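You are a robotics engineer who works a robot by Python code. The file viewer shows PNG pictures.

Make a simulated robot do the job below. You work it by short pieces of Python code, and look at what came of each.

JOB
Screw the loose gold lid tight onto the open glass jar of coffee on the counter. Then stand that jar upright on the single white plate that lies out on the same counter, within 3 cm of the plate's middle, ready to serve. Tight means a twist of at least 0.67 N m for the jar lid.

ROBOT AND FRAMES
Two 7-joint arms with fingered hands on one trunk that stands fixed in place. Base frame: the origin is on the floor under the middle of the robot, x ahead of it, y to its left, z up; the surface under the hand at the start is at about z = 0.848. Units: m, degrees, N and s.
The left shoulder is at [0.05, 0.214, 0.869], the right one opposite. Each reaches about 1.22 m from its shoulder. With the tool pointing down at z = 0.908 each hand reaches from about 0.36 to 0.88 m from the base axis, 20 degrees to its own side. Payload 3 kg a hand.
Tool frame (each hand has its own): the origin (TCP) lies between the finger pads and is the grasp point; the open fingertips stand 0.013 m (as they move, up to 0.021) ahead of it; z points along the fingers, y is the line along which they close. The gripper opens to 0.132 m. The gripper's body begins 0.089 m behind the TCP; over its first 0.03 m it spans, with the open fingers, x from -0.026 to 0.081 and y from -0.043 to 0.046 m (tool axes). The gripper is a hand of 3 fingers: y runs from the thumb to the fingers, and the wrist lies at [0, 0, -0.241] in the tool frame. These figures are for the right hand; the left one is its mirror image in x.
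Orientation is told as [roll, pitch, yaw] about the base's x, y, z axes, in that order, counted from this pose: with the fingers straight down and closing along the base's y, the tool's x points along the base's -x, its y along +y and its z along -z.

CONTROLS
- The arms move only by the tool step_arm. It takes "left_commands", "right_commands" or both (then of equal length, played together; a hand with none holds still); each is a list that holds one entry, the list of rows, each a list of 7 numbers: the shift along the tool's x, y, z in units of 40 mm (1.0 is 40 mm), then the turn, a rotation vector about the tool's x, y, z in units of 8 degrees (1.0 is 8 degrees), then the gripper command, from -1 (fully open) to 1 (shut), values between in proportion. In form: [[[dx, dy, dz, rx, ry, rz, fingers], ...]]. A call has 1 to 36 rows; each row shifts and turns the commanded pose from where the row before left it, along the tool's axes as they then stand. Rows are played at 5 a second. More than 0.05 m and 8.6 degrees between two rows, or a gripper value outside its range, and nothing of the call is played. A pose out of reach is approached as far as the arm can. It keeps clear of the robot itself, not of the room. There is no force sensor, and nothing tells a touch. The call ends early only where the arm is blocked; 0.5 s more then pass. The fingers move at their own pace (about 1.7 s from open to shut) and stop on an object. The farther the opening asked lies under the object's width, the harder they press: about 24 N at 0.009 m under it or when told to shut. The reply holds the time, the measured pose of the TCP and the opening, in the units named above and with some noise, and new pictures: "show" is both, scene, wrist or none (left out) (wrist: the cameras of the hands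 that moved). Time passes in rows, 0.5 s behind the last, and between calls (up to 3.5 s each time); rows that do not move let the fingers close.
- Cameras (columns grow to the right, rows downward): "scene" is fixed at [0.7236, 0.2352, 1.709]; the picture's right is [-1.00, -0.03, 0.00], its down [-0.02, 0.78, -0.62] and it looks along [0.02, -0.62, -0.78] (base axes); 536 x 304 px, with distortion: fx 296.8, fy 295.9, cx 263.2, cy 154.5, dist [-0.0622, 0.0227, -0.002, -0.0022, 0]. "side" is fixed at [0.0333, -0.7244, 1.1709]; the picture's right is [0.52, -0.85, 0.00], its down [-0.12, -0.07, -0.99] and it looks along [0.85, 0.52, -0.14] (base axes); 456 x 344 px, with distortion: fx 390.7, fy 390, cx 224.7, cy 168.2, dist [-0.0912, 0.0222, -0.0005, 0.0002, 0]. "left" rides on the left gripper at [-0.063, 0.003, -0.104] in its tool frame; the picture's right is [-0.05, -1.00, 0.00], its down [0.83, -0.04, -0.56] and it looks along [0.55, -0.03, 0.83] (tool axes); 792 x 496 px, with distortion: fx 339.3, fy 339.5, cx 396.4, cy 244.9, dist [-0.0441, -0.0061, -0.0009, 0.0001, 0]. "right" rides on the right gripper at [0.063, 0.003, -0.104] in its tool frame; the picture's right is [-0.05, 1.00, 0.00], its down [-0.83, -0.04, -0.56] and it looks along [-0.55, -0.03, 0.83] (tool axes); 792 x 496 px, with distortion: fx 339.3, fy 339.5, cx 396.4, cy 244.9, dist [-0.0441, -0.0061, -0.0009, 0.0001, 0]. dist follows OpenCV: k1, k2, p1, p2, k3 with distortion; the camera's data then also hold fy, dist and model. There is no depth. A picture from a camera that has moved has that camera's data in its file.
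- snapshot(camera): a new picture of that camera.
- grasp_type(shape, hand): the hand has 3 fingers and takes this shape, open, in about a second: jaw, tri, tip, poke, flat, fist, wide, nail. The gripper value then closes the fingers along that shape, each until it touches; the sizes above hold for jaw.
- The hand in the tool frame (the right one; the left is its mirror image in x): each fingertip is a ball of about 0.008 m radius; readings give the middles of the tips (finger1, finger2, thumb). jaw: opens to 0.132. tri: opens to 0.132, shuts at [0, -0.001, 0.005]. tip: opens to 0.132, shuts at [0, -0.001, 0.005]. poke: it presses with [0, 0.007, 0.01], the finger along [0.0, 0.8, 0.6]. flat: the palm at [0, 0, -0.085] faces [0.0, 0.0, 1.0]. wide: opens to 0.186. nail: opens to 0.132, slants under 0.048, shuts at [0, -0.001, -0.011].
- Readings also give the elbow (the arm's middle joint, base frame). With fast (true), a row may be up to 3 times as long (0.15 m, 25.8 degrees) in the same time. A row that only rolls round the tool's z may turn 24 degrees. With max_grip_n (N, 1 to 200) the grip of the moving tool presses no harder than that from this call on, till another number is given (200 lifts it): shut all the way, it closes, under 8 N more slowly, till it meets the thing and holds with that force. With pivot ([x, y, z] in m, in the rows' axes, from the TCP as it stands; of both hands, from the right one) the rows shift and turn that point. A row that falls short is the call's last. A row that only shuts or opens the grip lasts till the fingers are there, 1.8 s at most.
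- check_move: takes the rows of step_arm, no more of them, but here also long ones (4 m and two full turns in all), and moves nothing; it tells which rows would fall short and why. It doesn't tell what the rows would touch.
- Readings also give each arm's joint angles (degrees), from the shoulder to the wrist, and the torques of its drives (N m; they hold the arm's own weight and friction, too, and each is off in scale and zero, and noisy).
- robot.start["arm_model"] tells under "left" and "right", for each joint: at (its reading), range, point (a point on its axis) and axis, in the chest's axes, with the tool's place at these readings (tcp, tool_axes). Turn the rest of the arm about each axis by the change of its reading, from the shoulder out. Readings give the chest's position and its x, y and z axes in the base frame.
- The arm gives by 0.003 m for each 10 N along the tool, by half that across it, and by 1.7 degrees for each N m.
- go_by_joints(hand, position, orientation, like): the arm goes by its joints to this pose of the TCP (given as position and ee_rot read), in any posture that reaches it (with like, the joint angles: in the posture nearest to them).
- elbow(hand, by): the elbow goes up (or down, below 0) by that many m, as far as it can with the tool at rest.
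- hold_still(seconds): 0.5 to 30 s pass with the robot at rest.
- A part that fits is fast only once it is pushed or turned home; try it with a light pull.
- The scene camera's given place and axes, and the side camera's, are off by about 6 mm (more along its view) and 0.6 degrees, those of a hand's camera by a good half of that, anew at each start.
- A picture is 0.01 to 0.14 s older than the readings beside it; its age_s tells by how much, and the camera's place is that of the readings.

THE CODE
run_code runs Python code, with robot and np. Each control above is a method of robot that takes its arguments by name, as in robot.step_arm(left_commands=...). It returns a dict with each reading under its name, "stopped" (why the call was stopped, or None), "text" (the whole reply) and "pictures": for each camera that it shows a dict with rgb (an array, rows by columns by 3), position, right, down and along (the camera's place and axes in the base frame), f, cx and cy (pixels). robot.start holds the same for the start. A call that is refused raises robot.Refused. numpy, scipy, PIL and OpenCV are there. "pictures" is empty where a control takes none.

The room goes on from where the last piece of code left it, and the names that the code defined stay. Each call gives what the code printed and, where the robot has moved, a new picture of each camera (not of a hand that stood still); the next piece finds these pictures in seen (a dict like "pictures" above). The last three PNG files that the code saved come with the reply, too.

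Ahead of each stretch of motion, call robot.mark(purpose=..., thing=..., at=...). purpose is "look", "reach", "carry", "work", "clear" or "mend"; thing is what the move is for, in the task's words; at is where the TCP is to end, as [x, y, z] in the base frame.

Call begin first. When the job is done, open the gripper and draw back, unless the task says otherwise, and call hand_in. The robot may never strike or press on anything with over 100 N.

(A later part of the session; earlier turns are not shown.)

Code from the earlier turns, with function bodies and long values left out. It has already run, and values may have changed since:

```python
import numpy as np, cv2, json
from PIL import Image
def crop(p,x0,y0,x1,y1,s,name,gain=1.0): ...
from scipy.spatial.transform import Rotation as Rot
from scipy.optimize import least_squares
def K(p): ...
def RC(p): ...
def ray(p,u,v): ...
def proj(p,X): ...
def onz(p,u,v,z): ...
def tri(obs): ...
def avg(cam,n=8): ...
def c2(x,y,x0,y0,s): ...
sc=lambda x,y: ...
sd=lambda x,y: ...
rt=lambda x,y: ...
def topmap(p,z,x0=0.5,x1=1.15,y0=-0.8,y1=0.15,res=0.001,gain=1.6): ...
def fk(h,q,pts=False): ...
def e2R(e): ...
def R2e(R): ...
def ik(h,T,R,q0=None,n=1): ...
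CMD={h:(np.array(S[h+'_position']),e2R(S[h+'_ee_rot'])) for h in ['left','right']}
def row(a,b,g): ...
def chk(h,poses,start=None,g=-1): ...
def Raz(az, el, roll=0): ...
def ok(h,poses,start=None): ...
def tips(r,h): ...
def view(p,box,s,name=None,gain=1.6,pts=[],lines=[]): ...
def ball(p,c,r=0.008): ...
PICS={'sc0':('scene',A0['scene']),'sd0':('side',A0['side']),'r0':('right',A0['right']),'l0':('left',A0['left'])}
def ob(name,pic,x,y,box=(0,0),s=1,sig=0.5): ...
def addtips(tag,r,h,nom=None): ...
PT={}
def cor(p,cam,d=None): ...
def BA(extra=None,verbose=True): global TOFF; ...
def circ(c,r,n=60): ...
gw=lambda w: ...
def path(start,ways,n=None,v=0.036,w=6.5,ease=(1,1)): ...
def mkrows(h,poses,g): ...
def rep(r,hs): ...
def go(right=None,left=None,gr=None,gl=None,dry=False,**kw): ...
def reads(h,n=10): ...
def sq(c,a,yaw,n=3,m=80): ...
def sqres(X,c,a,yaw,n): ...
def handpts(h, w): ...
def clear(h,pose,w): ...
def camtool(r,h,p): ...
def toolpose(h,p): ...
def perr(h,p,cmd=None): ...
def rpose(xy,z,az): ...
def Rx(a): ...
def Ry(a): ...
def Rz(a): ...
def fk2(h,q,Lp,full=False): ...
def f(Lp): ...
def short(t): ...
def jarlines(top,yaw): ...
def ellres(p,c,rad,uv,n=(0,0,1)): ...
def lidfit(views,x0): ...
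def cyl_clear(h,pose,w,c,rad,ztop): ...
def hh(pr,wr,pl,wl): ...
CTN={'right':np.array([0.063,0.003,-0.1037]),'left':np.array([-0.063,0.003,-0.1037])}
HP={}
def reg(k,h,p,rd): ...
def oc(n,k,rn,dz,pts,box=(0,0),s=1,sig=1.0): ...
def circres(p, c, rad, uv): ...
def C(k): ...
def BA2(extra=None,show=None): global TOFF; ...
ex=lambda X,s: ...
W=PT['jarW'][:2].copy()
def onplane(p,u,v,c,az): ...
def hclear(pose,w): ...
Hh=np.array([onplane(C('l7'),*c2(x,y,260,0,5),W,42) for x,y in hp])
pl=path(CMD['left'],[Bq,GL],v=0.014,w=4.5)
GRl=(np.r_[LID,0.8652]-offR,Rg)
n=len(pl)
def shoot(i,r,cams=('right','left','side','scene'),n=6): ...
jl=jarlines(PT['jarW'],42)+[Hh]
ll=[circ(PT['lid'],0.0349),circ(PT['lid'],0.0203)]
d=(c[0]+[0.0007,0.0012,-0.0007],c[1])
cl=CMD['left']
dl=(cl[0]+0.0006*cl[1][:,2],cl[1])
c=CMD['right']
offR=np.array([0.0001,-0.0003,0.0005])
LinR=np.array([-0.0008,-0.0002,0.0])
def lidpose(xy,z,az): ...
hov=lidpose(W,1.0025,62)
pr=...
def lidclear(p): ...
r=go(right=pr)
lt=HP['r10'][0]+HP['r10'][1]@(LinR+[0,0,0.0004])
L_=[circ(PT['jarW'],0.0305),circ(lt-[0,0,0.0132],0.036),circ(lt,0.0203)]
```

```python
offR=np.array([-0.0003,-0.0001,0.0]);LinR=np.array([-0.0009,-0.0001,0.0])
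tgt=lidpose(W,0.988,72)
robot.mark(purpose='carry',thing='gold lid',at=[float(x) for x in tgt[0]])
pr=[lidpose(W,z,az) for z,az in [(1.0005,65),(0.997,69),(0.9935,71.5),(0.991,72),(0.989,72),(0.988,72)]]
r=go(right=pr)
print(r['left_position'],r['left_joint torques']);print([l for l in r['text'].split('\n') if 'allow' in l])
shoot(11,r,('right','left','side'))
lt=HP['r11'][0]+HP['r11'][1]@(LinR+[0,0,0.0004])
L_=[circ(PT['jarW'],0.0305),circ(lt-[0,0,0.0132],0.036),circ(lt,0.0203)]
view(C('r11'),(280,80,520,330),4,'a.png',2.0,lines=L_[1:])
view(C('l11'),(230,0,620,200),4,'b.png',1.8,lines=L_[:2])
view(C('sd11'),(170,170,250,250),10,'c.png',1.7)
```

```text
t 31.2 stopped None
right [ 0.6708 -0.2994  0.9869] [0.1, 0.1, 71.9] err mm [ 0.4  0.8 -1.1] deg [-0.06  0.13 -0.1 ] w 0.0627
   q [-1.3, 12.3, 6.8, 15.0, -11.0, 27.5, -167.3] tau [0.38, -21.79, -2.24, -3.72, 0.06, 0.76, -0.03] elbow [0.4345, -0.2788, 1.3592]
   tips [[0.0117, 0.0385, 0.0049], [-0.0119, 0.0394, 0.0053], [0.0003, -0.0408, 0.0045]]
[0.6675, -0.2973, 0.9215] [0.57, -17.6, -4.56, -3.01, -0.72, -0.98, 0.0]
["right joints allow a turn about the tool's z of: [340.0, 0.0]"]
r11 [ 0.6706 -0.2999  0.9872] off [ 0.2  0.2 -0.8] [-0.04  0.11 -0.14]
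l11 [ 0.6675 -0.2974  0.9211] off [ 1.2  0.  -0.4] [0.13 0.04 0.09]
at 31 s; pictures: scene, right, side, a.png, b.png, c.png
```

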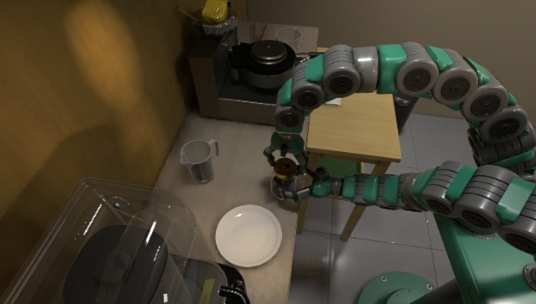

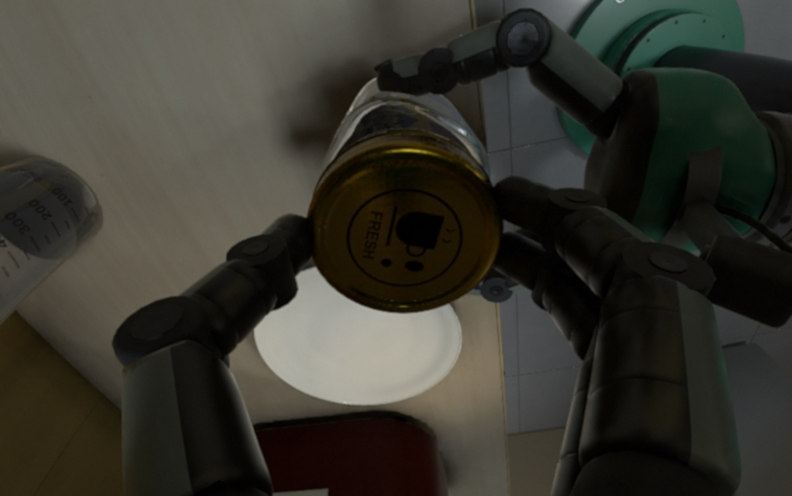

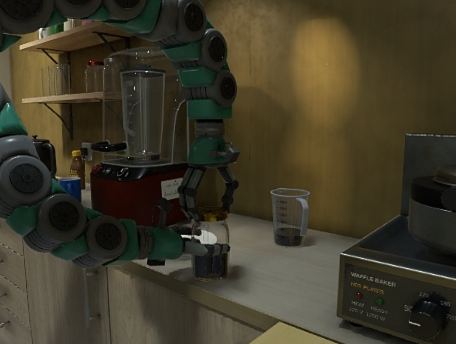

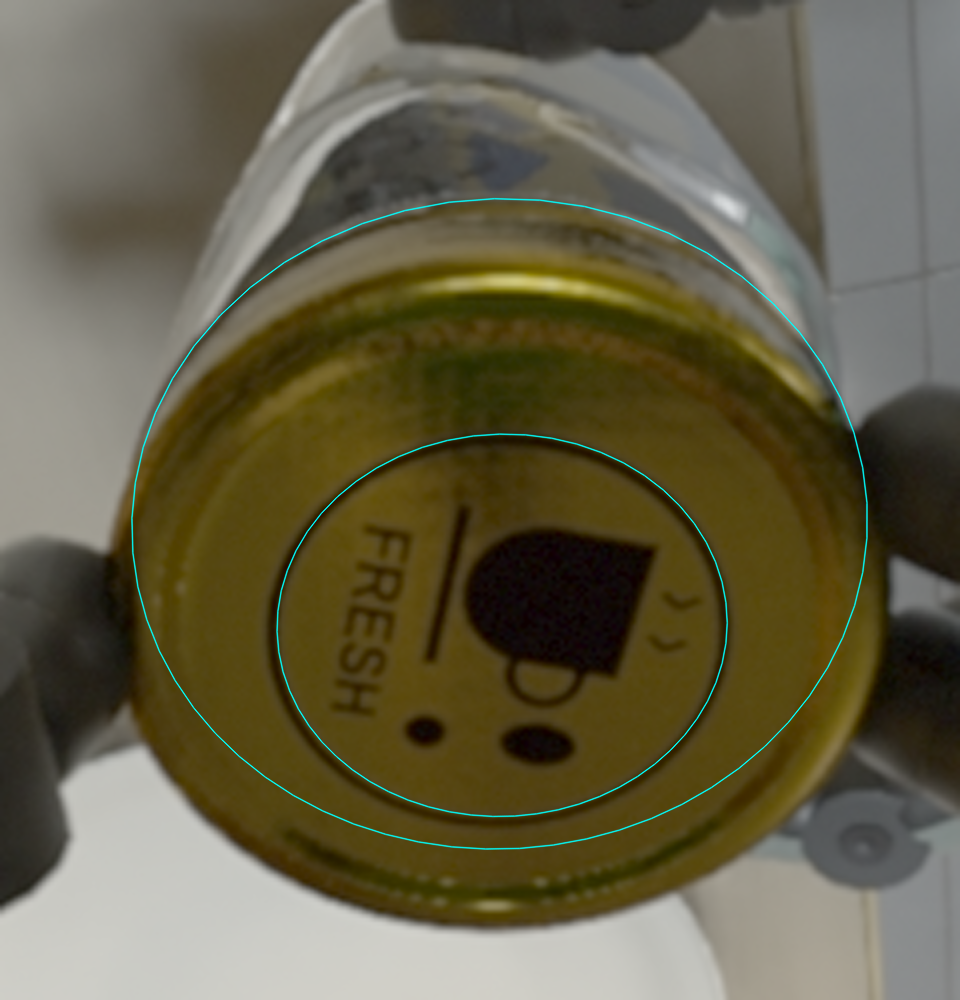

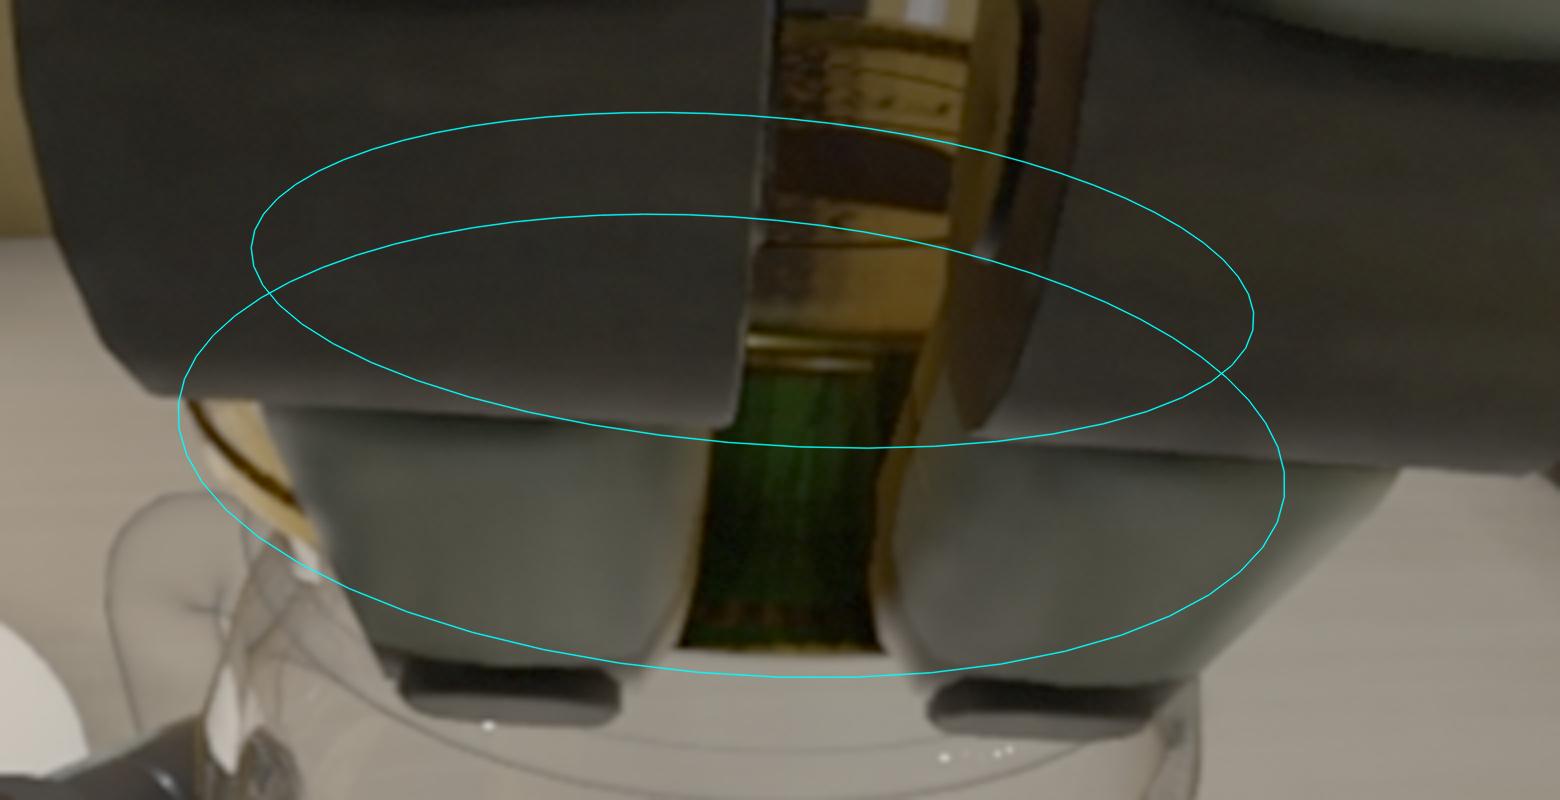

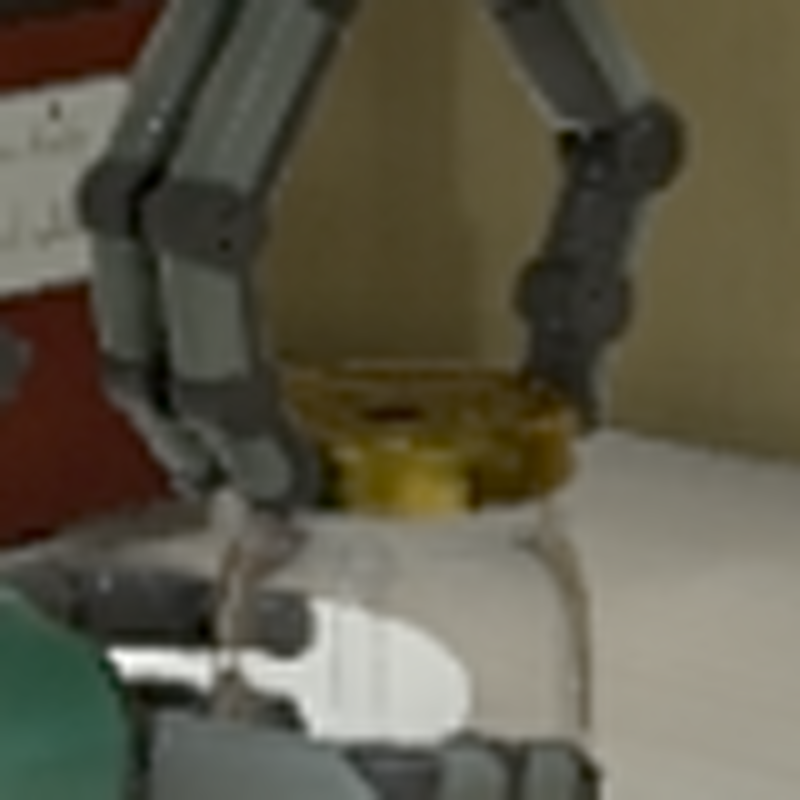

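```python
AZ=72.;ZL=0.988
def status(r):
    print('left',r['left_position'],r['left_ee_rot'],r['left_joint torques'],r['left_gripper_width']);print([l for l in r['text'].split('\n') if 'allow' in l])
def screw(steps,dz):
    global AZ,ZL
    az=AZ-np.cumsum(steps);zs=ZL+np.cumsum(dz)
    r=go(right=[lidpose(W,z,a) for z,a in zip(zs,az)]);AZ,ZL=az[-1],zs[-1];status(r);print('AZ',AZ,'ZL',ZL);return r
def lidview(i,r):
    shoot(i,r,('right','left'),4)
    view(C('r%d'%i),(280,80,520,330),4,'a.png',2.0,lines=[circ(HP['r%d'%i][0]+HP['r%d'%i][1]@(LinR+[0,0,0.0004]),0.0203)])
    view(C('l%d'%i),(200,0,620,280),3,'b.png',1.8,lines=[circ(PT['jarW'],0.0305),Hh])
robot.mark(purpose='work',thing='gold lid',at=[float(W[0]),float(W[1]),0.984])
steps=[0,2,5]+[8.4]*20+[5];dz=[-0.0012,-0.0008,-0.0003]+[-0.00007]*21
r=screw(steps,dz);lidview(12,r)
```

```text
t 36.2 stopped None
right [ 0.6708 -0.2988  0.9842] [0.1, -0.2, -107.8] err mm [-0.3 -0.3 -0. ] deg [-0.22 -0.03  0.2 ] w 0.0627
   q [13.4, 12.4, -4.3, 15.3, 6.8, 27.1, 8.5] tau [0.38, -18.72, 1.51, -1.32, 0.22, 2.33, 0.09] elbow [0.4387, -0.2599, 1.3585]
   tips [[0.0125, 0.0377, 0.0052], [-0.0119, 0.0394, 0.0053], [0.0003, -0.0408, 0.0045]]
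left [0.6673, -0.2974, 0.9213] [0.8, -77.8, -17.9] [0.82, -19.24, -4.64, -5.41, -0.79, -1.36, 0.05] 0.0713
["right joints allow a turn about the tool's z of: [160.0, -180.0]"]
AZ -108.00000000000006 ZL 0.9842299999999999
r12 [ 0.6711 -0.2988  0.9843] off [ 0.  -0.3  0. ] [-0.12 -0.    0.31]
l12 [ 0.6673 -0.2975  0.9209] off [ 1.  -0.1 -0.6] [ 0.16  0.05 -0.06]
at 36 s; pictures: scene, right, side, a.png, b.png
```

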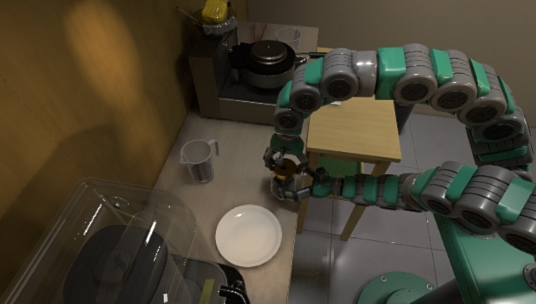

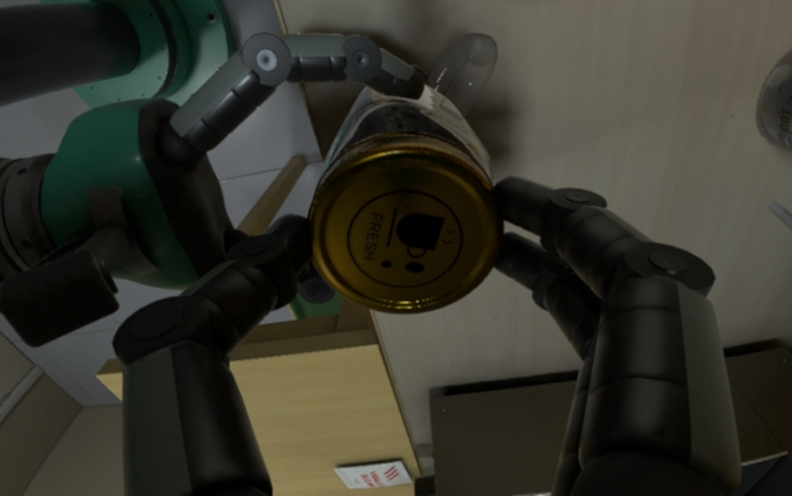

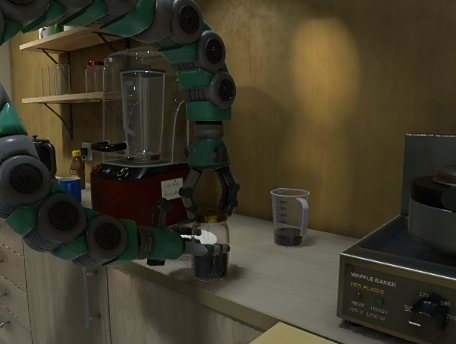

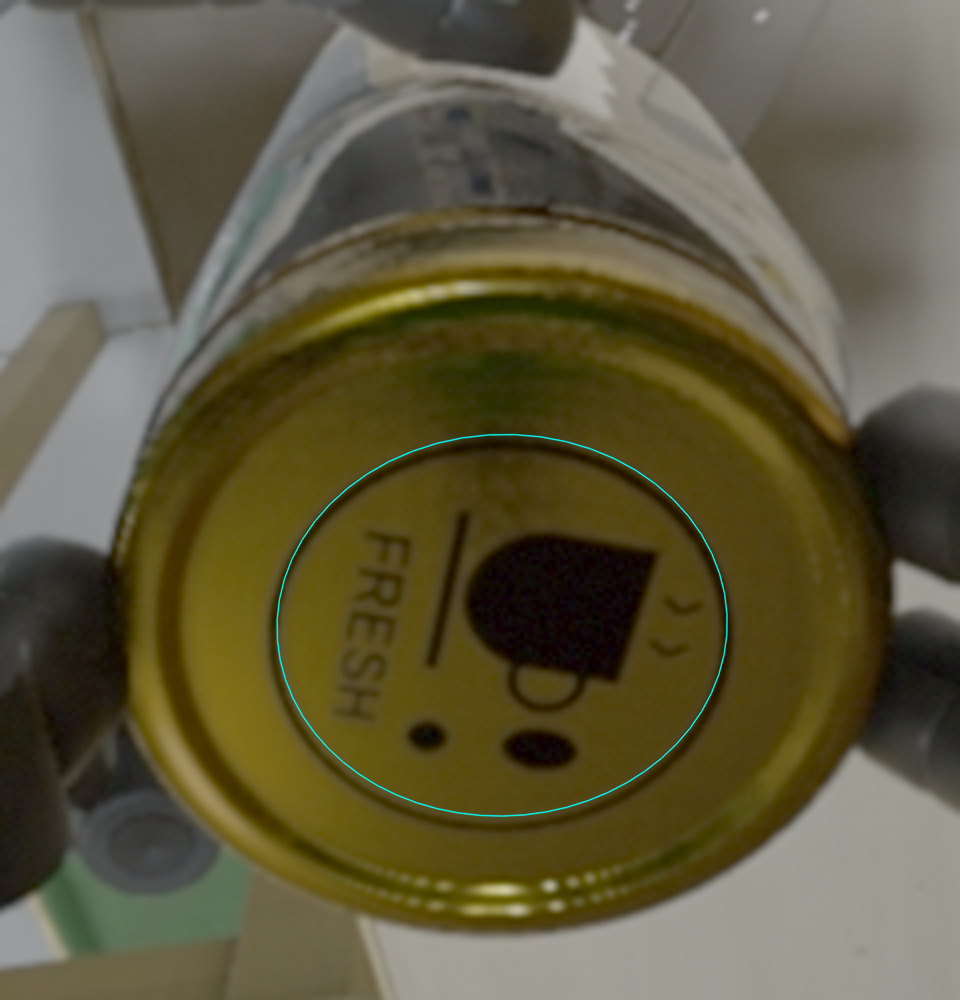

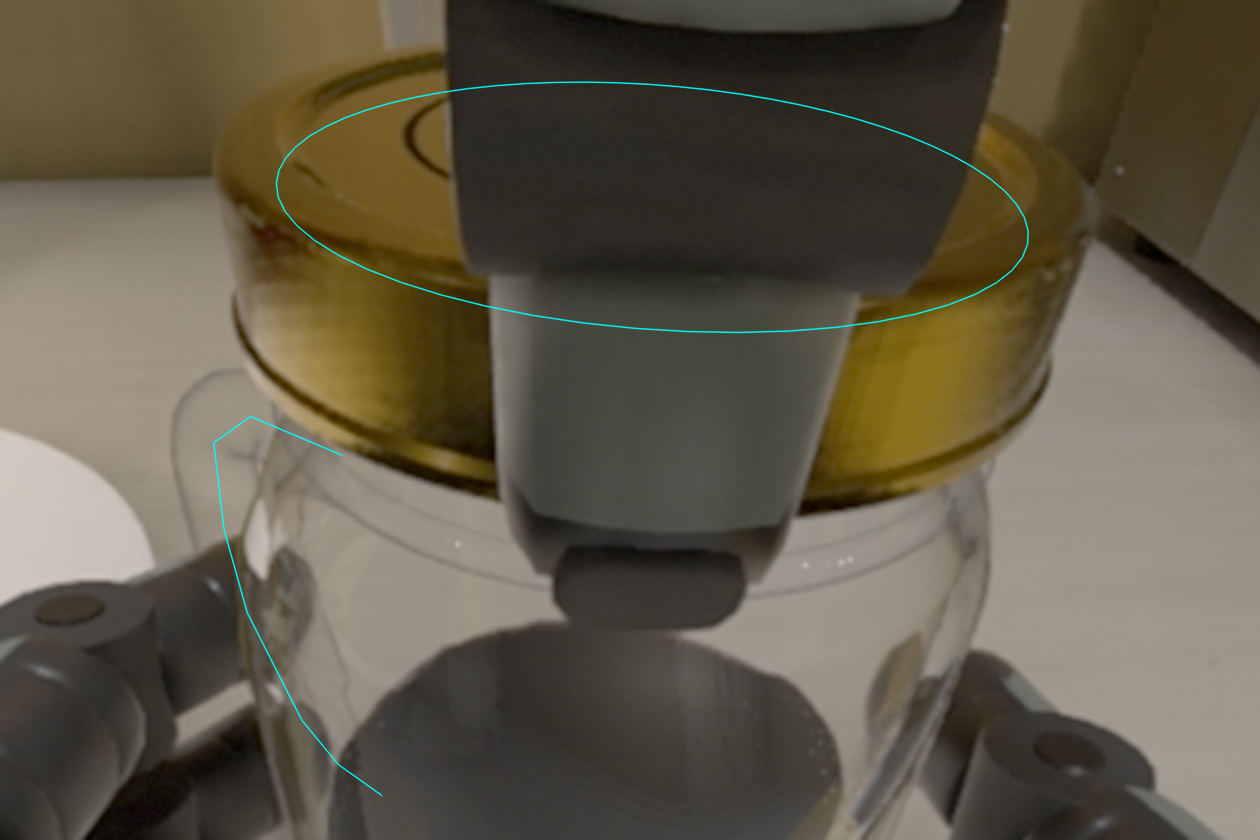

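```python
r=screw([4]+[8.4]*9+[4.4],[-0.00008]*11)
lidview(13,r)
```

```text
t 38.9 stopped None
right [ 0.6711 -0.2989  0.9826] [0.2, 0.2, 169.1] err mm [-0.5  0.7 -0.7] deg [-0.24 -0.16  1.1 ] w 0.0627
   q [19.8, 12.2, -9.0, 15.1, 14.2, 27.2, 90.0] tau [1.84, -12.73, 3.51, 3.27, 0.04, 3.53, 0.84] elbow [0.439, -0.2523, 1.3548]
   tips [[0.0125, 0.0377, 0.0052], [-0.0119, 0.0394, 0.0053], [0.0003, -0.0408, 0.0045]]
left [0.6662, -0.2974, 0.9223] [1.2, -77.9, -19.3] [2.57, -18.57, -2.86, -7.48, -0.02, -2.65, 0.26] 0.0711
["right joints allow a turn about the tool's z of: [80.0, -270.0]"]
AZ -192.00000000000006 ZL 0.98335
r13 [ 0.6716 -0.299   0.9832] off [ 0.   0.6 -0.1] [-0.41 -0.3   1.09]
l13 [ 0.6666 -0.2978  0.9215] off [ 0.3 -0.4  0. ] [ 0.29 -0.02 -1.25]
at 39 s; pictures: scene, right, side, a.png, b.png
```

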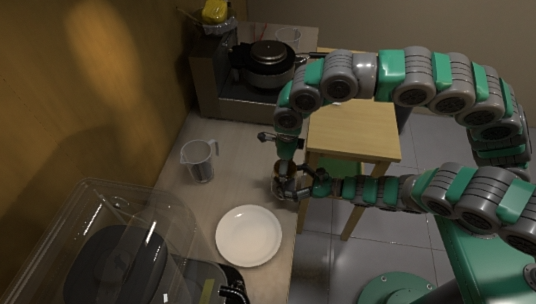

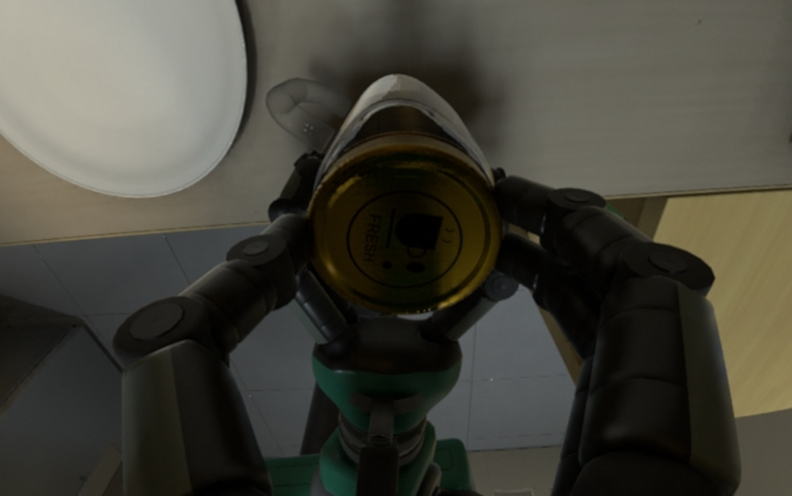

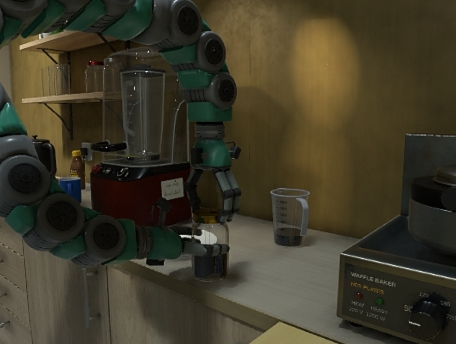

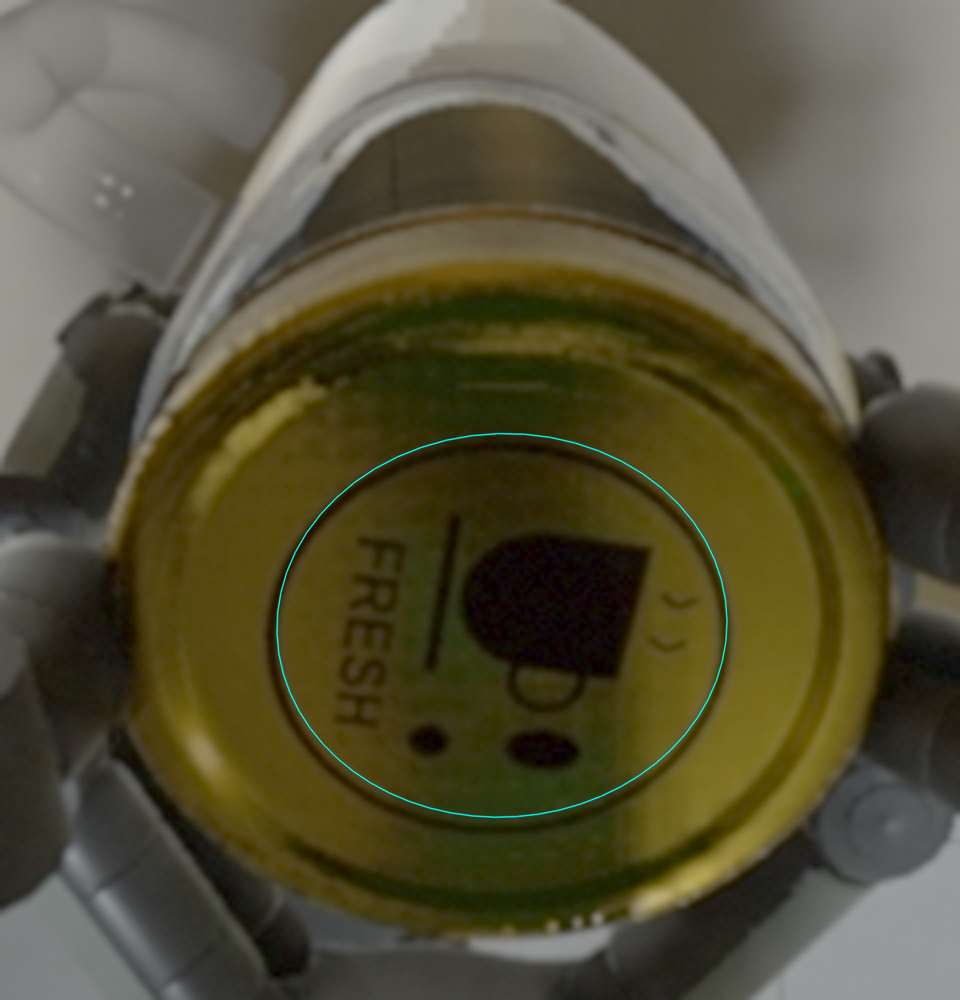

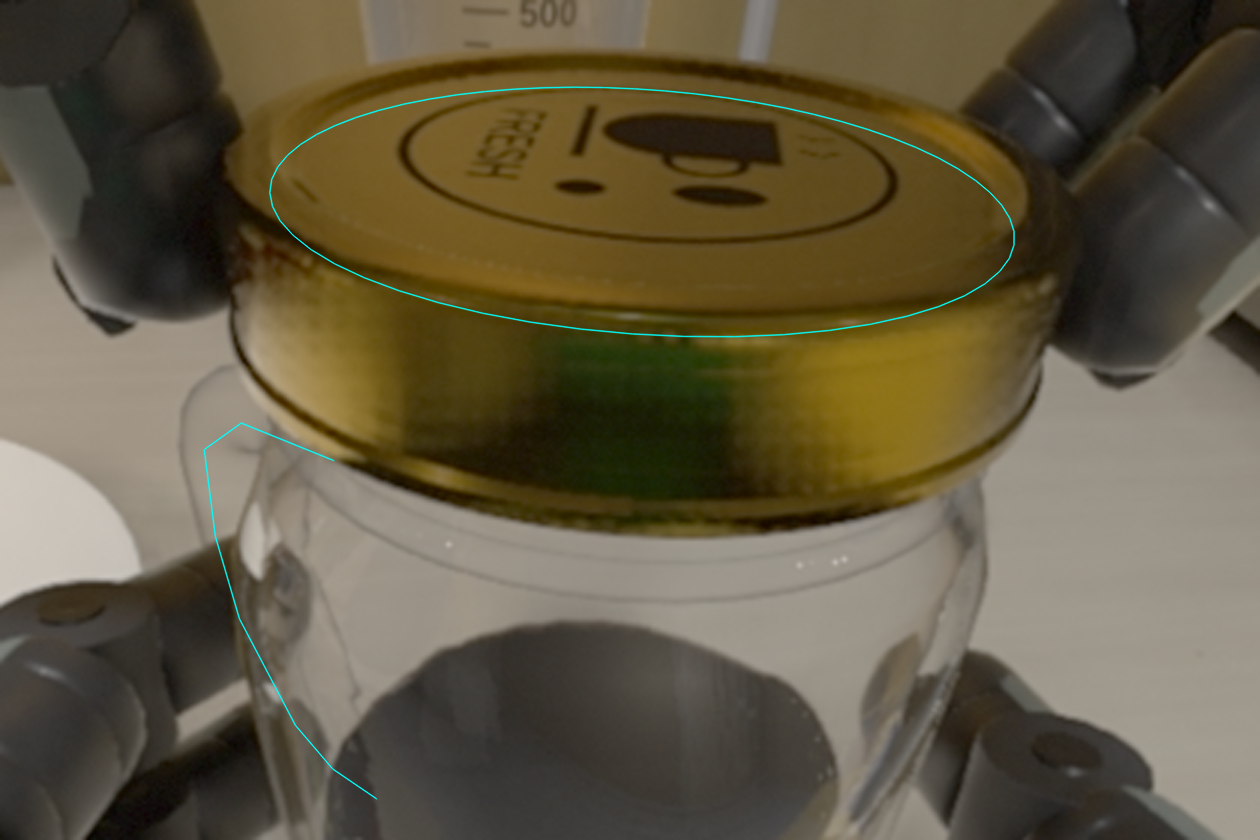

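```python
r=screw([2.5,2.5,2.0],[0,0,0])
lidview(14,r)
```

```text
t 39.7 stopped None
right [ 0.6715 -0.2992  0.9827] [0.0, 0.2, 162.7] err mm [-0.1  0.5 -0.6] deg [-0.06 -0.19  1.7 ] w 0.0627
   q [20.3, 12.3, -9.2, 14.9, 14.7, 27.4, 96.3] tau [1.13, -19.02, 3.62, -0.68, 0.57, 1.8, 1.09] elbow [0.4361, -0.2544, 1.3539]
   tips [[0.0125, 0.0377, 0.0052], [-0.0119, 0.0394, 0.0053], [0.0003, -0.0408, 0.0045]]
left [0.6663, -0.2976, 0.9222] [1.2, -77.9, -19.6] [2.73, -18.06, -2.7, -6.01, 0.29, -2.43, 0.33] 0.0712
["right joints allow a turn about the tool's z of: [70.0, -270.0]"]
AZ -199.00000000000006 ZL 0.98335
r14 [ 0.6715 -0.3     0.9835] off [-0.1 -0.3  0.1] [-0.05 -0.15  1.69]
l14 [ 0.6666 -0.2979  0.9226] off [ 0.3 -0.4  1. ] [ 0.33  0.01 -1.61]
at 40 s; pictures: scene, right, side, a.png, b.png
```

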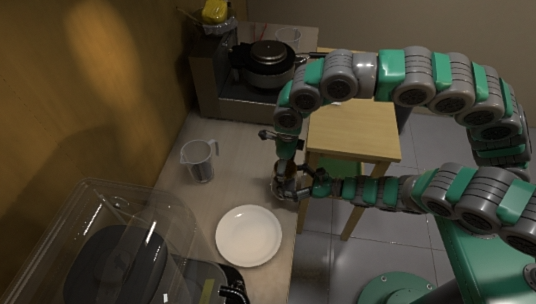

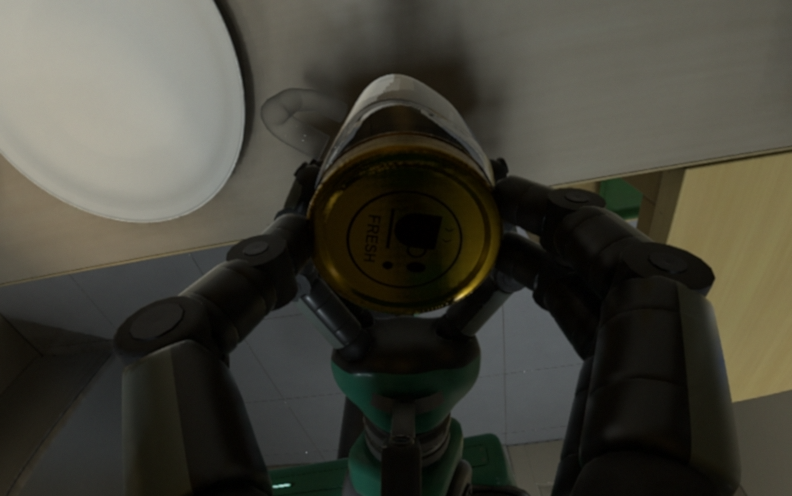

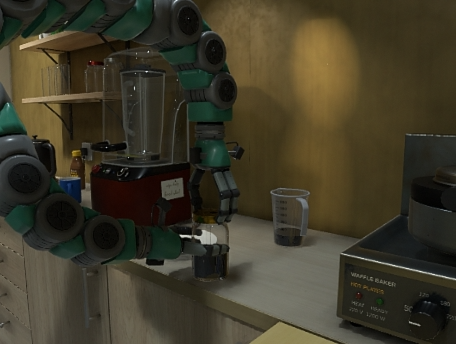

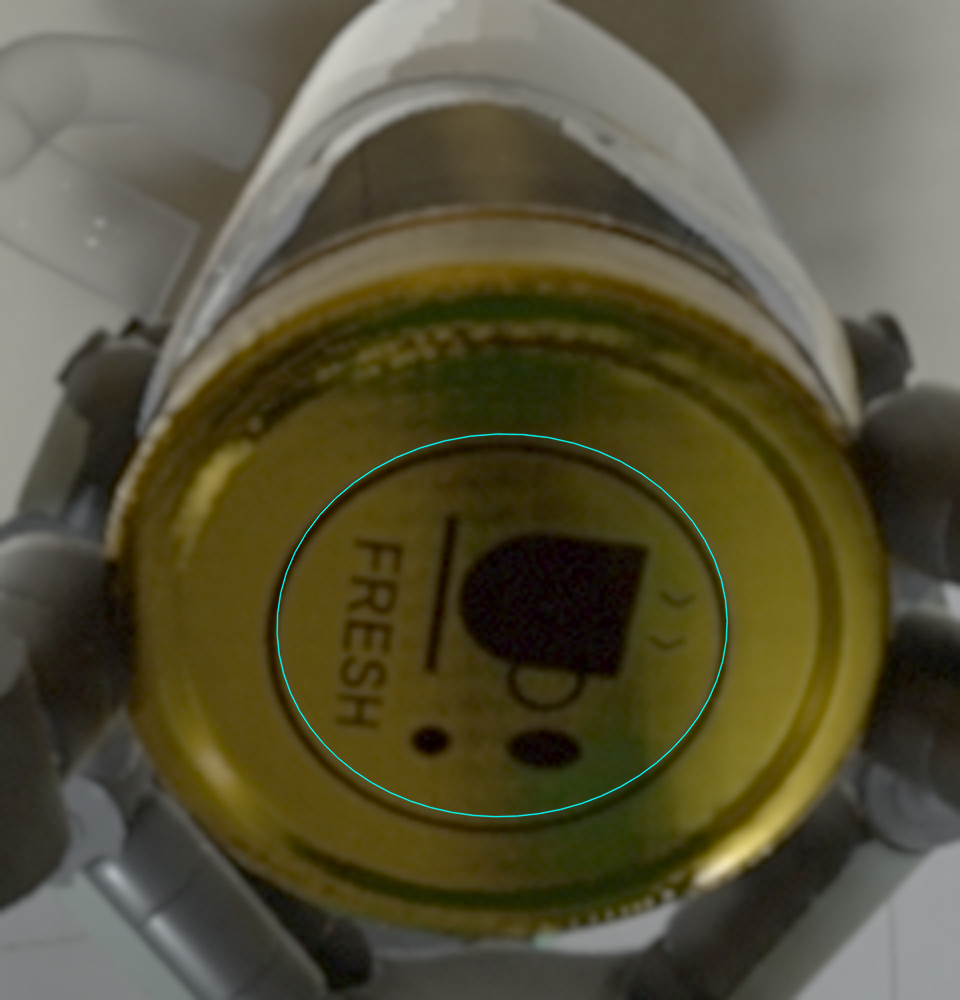

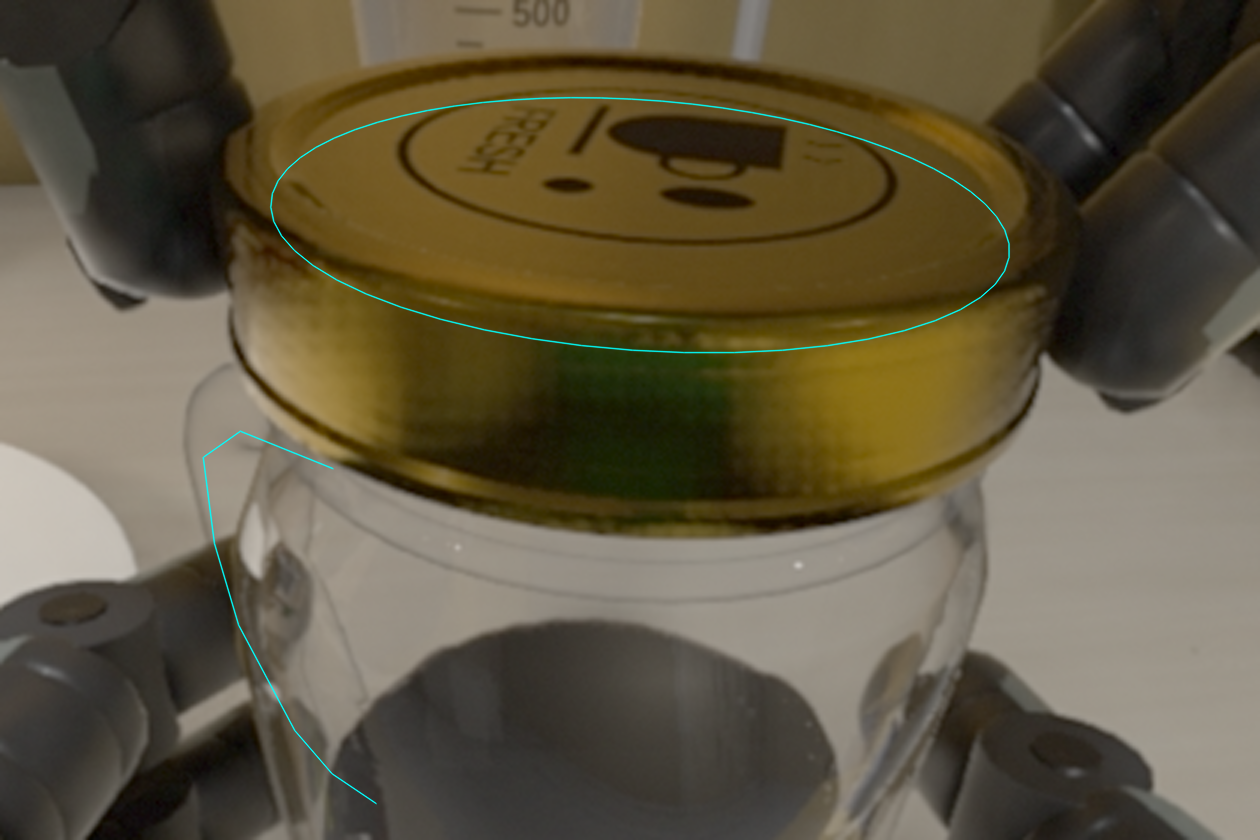

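```python
def rimpts(k,c,rad,keep):
    p=C(k);g=cv2.GaussianBlur(p['rgb'].mean(2).astype(np.float32),(0,0),0.7);out=[]
    for a in np.radians(np.arange(0,360,6)):
        e=np.array([np.cos(a),np.sin(a),0]);u0,u1=proj(p,[c+e*rad,c+e*(rad+.001)]);n=(u1-u0)/np.linalg.norm(u1-u0)
        if not keep(*u0) or ((c+e*rad-p['position'])@p['along'])<0.05: continue
        s=np.arange(-7,7.01,.25);U=(u0+s[:,None]*n).astype(np.float32);v=cv2.remap(g,U[None,:,0],U[None,:,1],cv2.INTER_LINEAR)[0];d=np.gradient(v);i=np.argmin(d)
        if d[i]<-1.5: out.append(U[i])
    return np.array(out,float)
pc=PT['plate'].copy()
RP={'r10':rimpts('r10',pc,.098,lambda u,v:v>305),'r11':rimpts('r11',pc,.098,lambda u,v:v>325),'r13':rimpts('r13',pc,.098,lambda u,v:8<u and 8<v),'l9':rimpts('l9',pc,.098,lambda u,v:u>8 and(v<185 or u<95)),'sc0':rimpts('sc0',pc,.098,lambda u,v:True)}
s=least_squares(lambda x:np.concatenate([circres(C(k),x[:3],x[3],u) for k,u in RP.items()]),np.r_[pc,.098],loss='soft_l1',x_scale=.001)
print({k:len(u) for k,u in RP.items()},s.x,np.median(np.abs(s.fun)));PL=s.x
def enh(k,box,sc,lines):
    p=dict(C(k));x0,y0,x1,y1=box;g=cv2.GaussianBlur(p['rgb'].mean(2).astype(np.float32),(0,0),1.0);m=np.percentile(g[y0:y1,x0:x1],90)
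    p['rgb']=np.repeat(((g-m*0.85)/(m*0.2)).clip(0,1)[...,None]*255,3,2);return view(p,box,sc,None,1,lines=lines)
ls=[circ(PL[:3],PL[3])]
Image.fromarray(np.hstack([enh('r13',(0,0,260,210),3,ls),enh('r11',(240,220,500,430),3,ls)])).save('a.png')
Image.fromarray(np.hstack([topmap(C('r11'),0.856,0.6,1.05,-0.35,0.15),topmap(C('sc0'),0.856,0.6,1.05,-0.35,0.15),topmap(C('l9'),0.856,0.6,1.05,-0.35,0.15)])).save('b.png')
print('blender handle',tri([(C('sd0'),95,147),(C('sc0'),240,291)]))
```

```text
{'r10': 39, 'r11': 34, 'r13': 27, 'l9': 26, 'sc0': 60} [ 0.7783 -0.1331  0.8712  0.099 ] 0.5079195322420458
blender handle (array([0.7532, 0.1011, 1.0988]), [0.0234, 0.0234])
at 40 s; pictures: a.png, b.png
```

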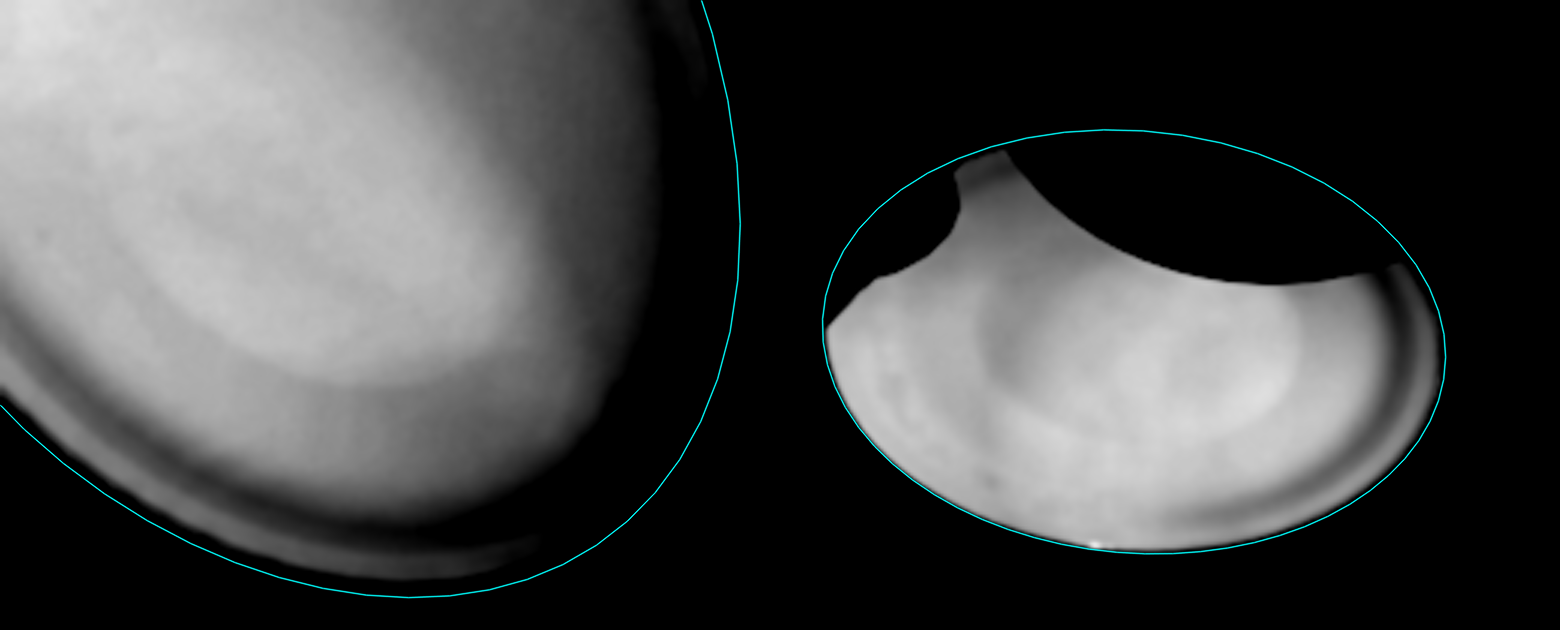

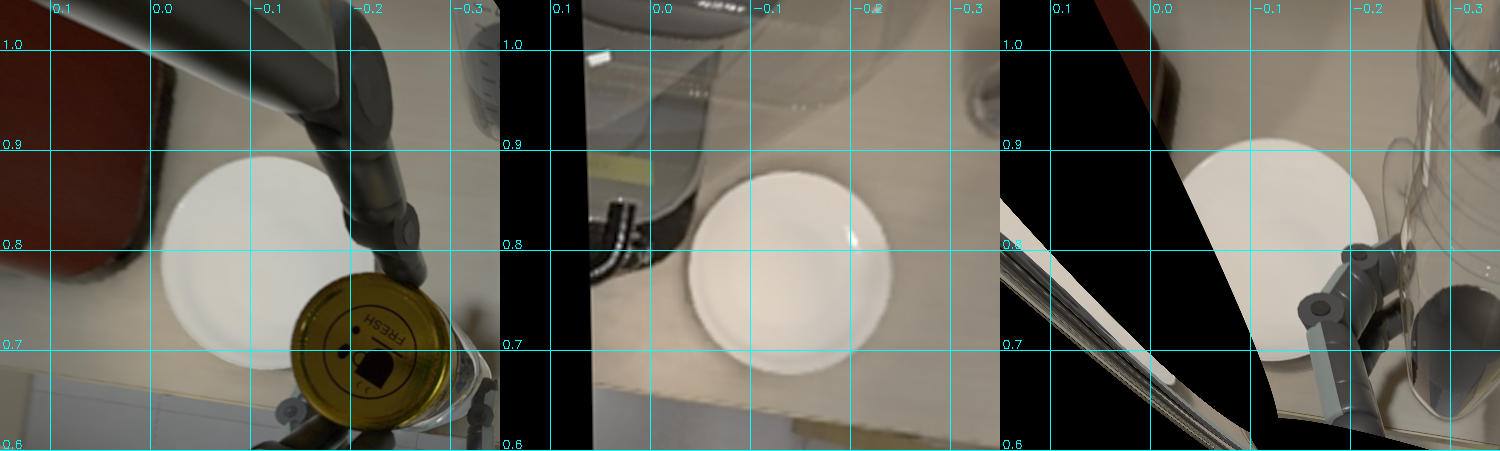

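```python
w13=np.array([c2(x,y,0,0,3) for x,y in [(105,170),(125,260),(190,335),(270,372),(370,388),(450,376),(505,345)]])
w11=np.array([c2(x-780,y,240,220,3) for x,y in [(978,330),(1000,385),(1220,437),(1275,405),(1302,350),(1295,300)]])
s=least_squares(lambda x:np.r_[circres(C('r13'),np.r_[PL[:2],x[0]],x[1],w13),circres(C('r11'),np.r_[PL[:2],x[0]],x[1],w11)],[.857,.055],x_scale=.001);print(s.x,s.fun.round(1))
for k,w_ in [('r13',w13),('r11',w11)]:
    s=least_squares(lambda x:circres(C(k),np.r_[PL[:2],x[0]],x[1],w_),[.857,.055],x_scale=.001);print(k,s.x,s.fun.round(1))
cl=CMD['left'];JinL=cl[1].T@(np.r_[W,cl[0][2]]-cl[0]);zl=cl[0][2];print(JinL,zl)
def lpose(xy,z,az,el=12):
    R=Raz(az,el);o=R@JinL;return (np.array([xy[0]-o[0],xy[1]-o[1],z]),R)
pl=path(cl,[lpose(W+[0.003,0.004],zl+0.028,-17),lpose((0.725,-0.216),zl+0.042,-19),lpose(PL[:2]-[0.004,0.006],zl+0.033,-21),lpose(PL[:2],zl+0.016,-21)],v=0.022)
print(len(pl),ok('left',pl+[lpose(PL[:2],zl,-21)]))
print(np.array([np.r_[p[0],np.linalg.norm(p[0][:2]-PL[:2])] for p in pl]))
```

```text
[0.8552 0.0549] [ 7.5 -2.6 -5.  -1.7  1.4  1.  -0.9  1.1 -0.1 -1.2 -1.   0.4  0.1]
r13 [0.8548 0.055 ] [ 7.2 -2.9 -5.2 -1.8  1.4  1.2 -0.5]
r11 [0.8564 0.0545] [ 1.   0.4 -0.6 -0.6  0.2 -0.7]
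[-0.0009 -0.0007  0.0044] 0.9215447632253998
14 ok
[[ 0.6665 -0.2973  0.9264  0.1987]
 [ 0.6676 -0.2959  0.9408  0.1968]
 [ 0.6711 -0.291   0.9518  0.1908]
 [ 0.6792 -0.2787  0.9566  0.1761]
 [ 0.6909 -0.2606  0.9601  0.1545]
 [ 0.7042 -0.2399  0.9624  0.13  ]
 [ 0.717  -0.22    0.9635  0.1063]
 [ 0.7285 -0.2021  0.9634  0.0851]
 [ 0.7409 -0.1827  0.9625  0.062 ]
 [ 0.7531 -0.1635  0.9607  0.0394]
 [ 0.7636 -0.1471  0.9579  0.0203]
 [ 0.7709 -0.1359  0.9537  0.0079]
 [ 0.7736 -0.1319  0.9421  0.0048]
 [ 0.7743 -0.1309  0.9375  0.0046]]
at 40 s; pictures: scene, side
```

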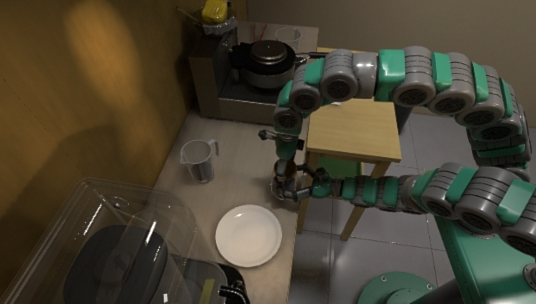

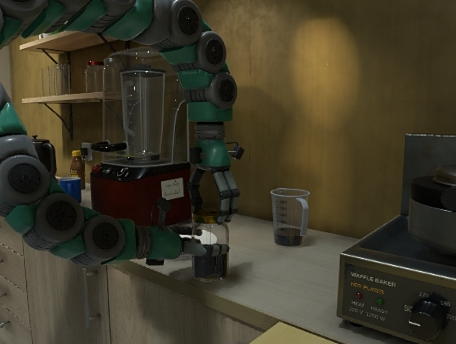

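```python
c=CMD['right'];Rr=Raz(-190,90)
pr=path(c,[(c[0]+[0,-0.002,0.04],c[1]),(np.array([0.64,-0.40,1.085]),Rr)],v=0.03)
print(np.array([[cyl_clear('right',p,0.052,W,0.036,0.986),hh(p,0.052,CMD['left'],0.045)] for p in pr]).min(0),ok('right',pr))
robot.mark(purpose='clear',thing='gold lid',at=[0.64,-0.40,1.085])
r=go(right=[c]+pr,gr=[gw(0.090)]*(len(pr)+1));status(r)
shoot(15,r,('left',),4)
robot.mark(purpose='carry',thing='closed glass jar of coffee',at=[float(x) for x in lpose(PL[:2],zl+0.006,-21)[0]])
pl=path(cl,[lpose(W+[0.003,0.004],zl+0.028,-17),lpose((0.725,-0.216),zl+0.042,-19),lpose(PL[:2]-[0.004,0.006],zl+0.033,-21),lpose(PL[:2],zl+0.016,-21)],v=0.019)
r=go(left=pl)
shoot(16,r,('left','side','scene'),4)
Image.fromarray(np.hstack([view(C('l15'),(250,0,590,430),2,None,1.8),view(C('l16'),(250,0,590,430),2,None,1.8)])).save('a.png')
jt=np.r_[PL[:2],0.9827+0.016]
view(C('sd16'),(110,170,250,280),9,'b.png',1.7,lines=jarlines(jt,36))
```

```text
[0.0076 0.033 ] ok
t 43.2 stopped None
right [ 0.6402 -0.3996  1.0853] [-0.2, -0.1, 169.8] err mm [0.2 0.4 0.3] deg [ 0.21  0.06 -0.2 ] w 0.0859
   q [25.9, 11.8, -5.1, 11.2, 8.7, 33.1, 81.7] tau [0.63, -18.0, 1.48, -4.15, -0.05, 0.11, 0.04] elbow [0.4012, -0.3224, 1.4]
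   tips [[0.0117, 0.0518, 0.0043], [-0.0122, 0.0538, 0.006], [0.0004, -0.0546, 0.004]]
left [0.6662, -0.2955, 0.9213] [1.0, -78.0, -17.9] [0.29, -18.34, -4.71, -2.39, -0.77, -0.58, 0.07] 0.0712
["right joints allow a turn about the tool's z of: [90.0, -250.0]"]
l15 [ 0.6665 -0.2968  0.9217] off [0.2 0.7 0.2] [0.16 0.02 0.01]
t 46.5 stopped None
left [ 0.7745 -0.132   0.9384] [0.9, -77.9, -21.8] err mm [ 0.2 -1.1  0.9] deg [0.21 0.02 0.08] w 0.0712
   q [-35.7, 13.8, 15.2, 29.4, -1.4, -20.0, 67.4] tau [0.01, -31.2, -5.18, -11.82, -1.22, -4.58, 0.07] elbow [0.4312, 0.0783, 1.2058]
   tips [[-0.0123, 0.0438, 0.0049], [0.0116, 0.0443, 0.0042], [-0.0001, -0.045, 0.004]]
l16 [ 0.7744 -0.1325  0.9374] off [ 0.1 -1.7 -0.1] [ 0.12 -0.11  0.15]
at 47 s; pictures: scene, right, left, side, a.png, b.png
```

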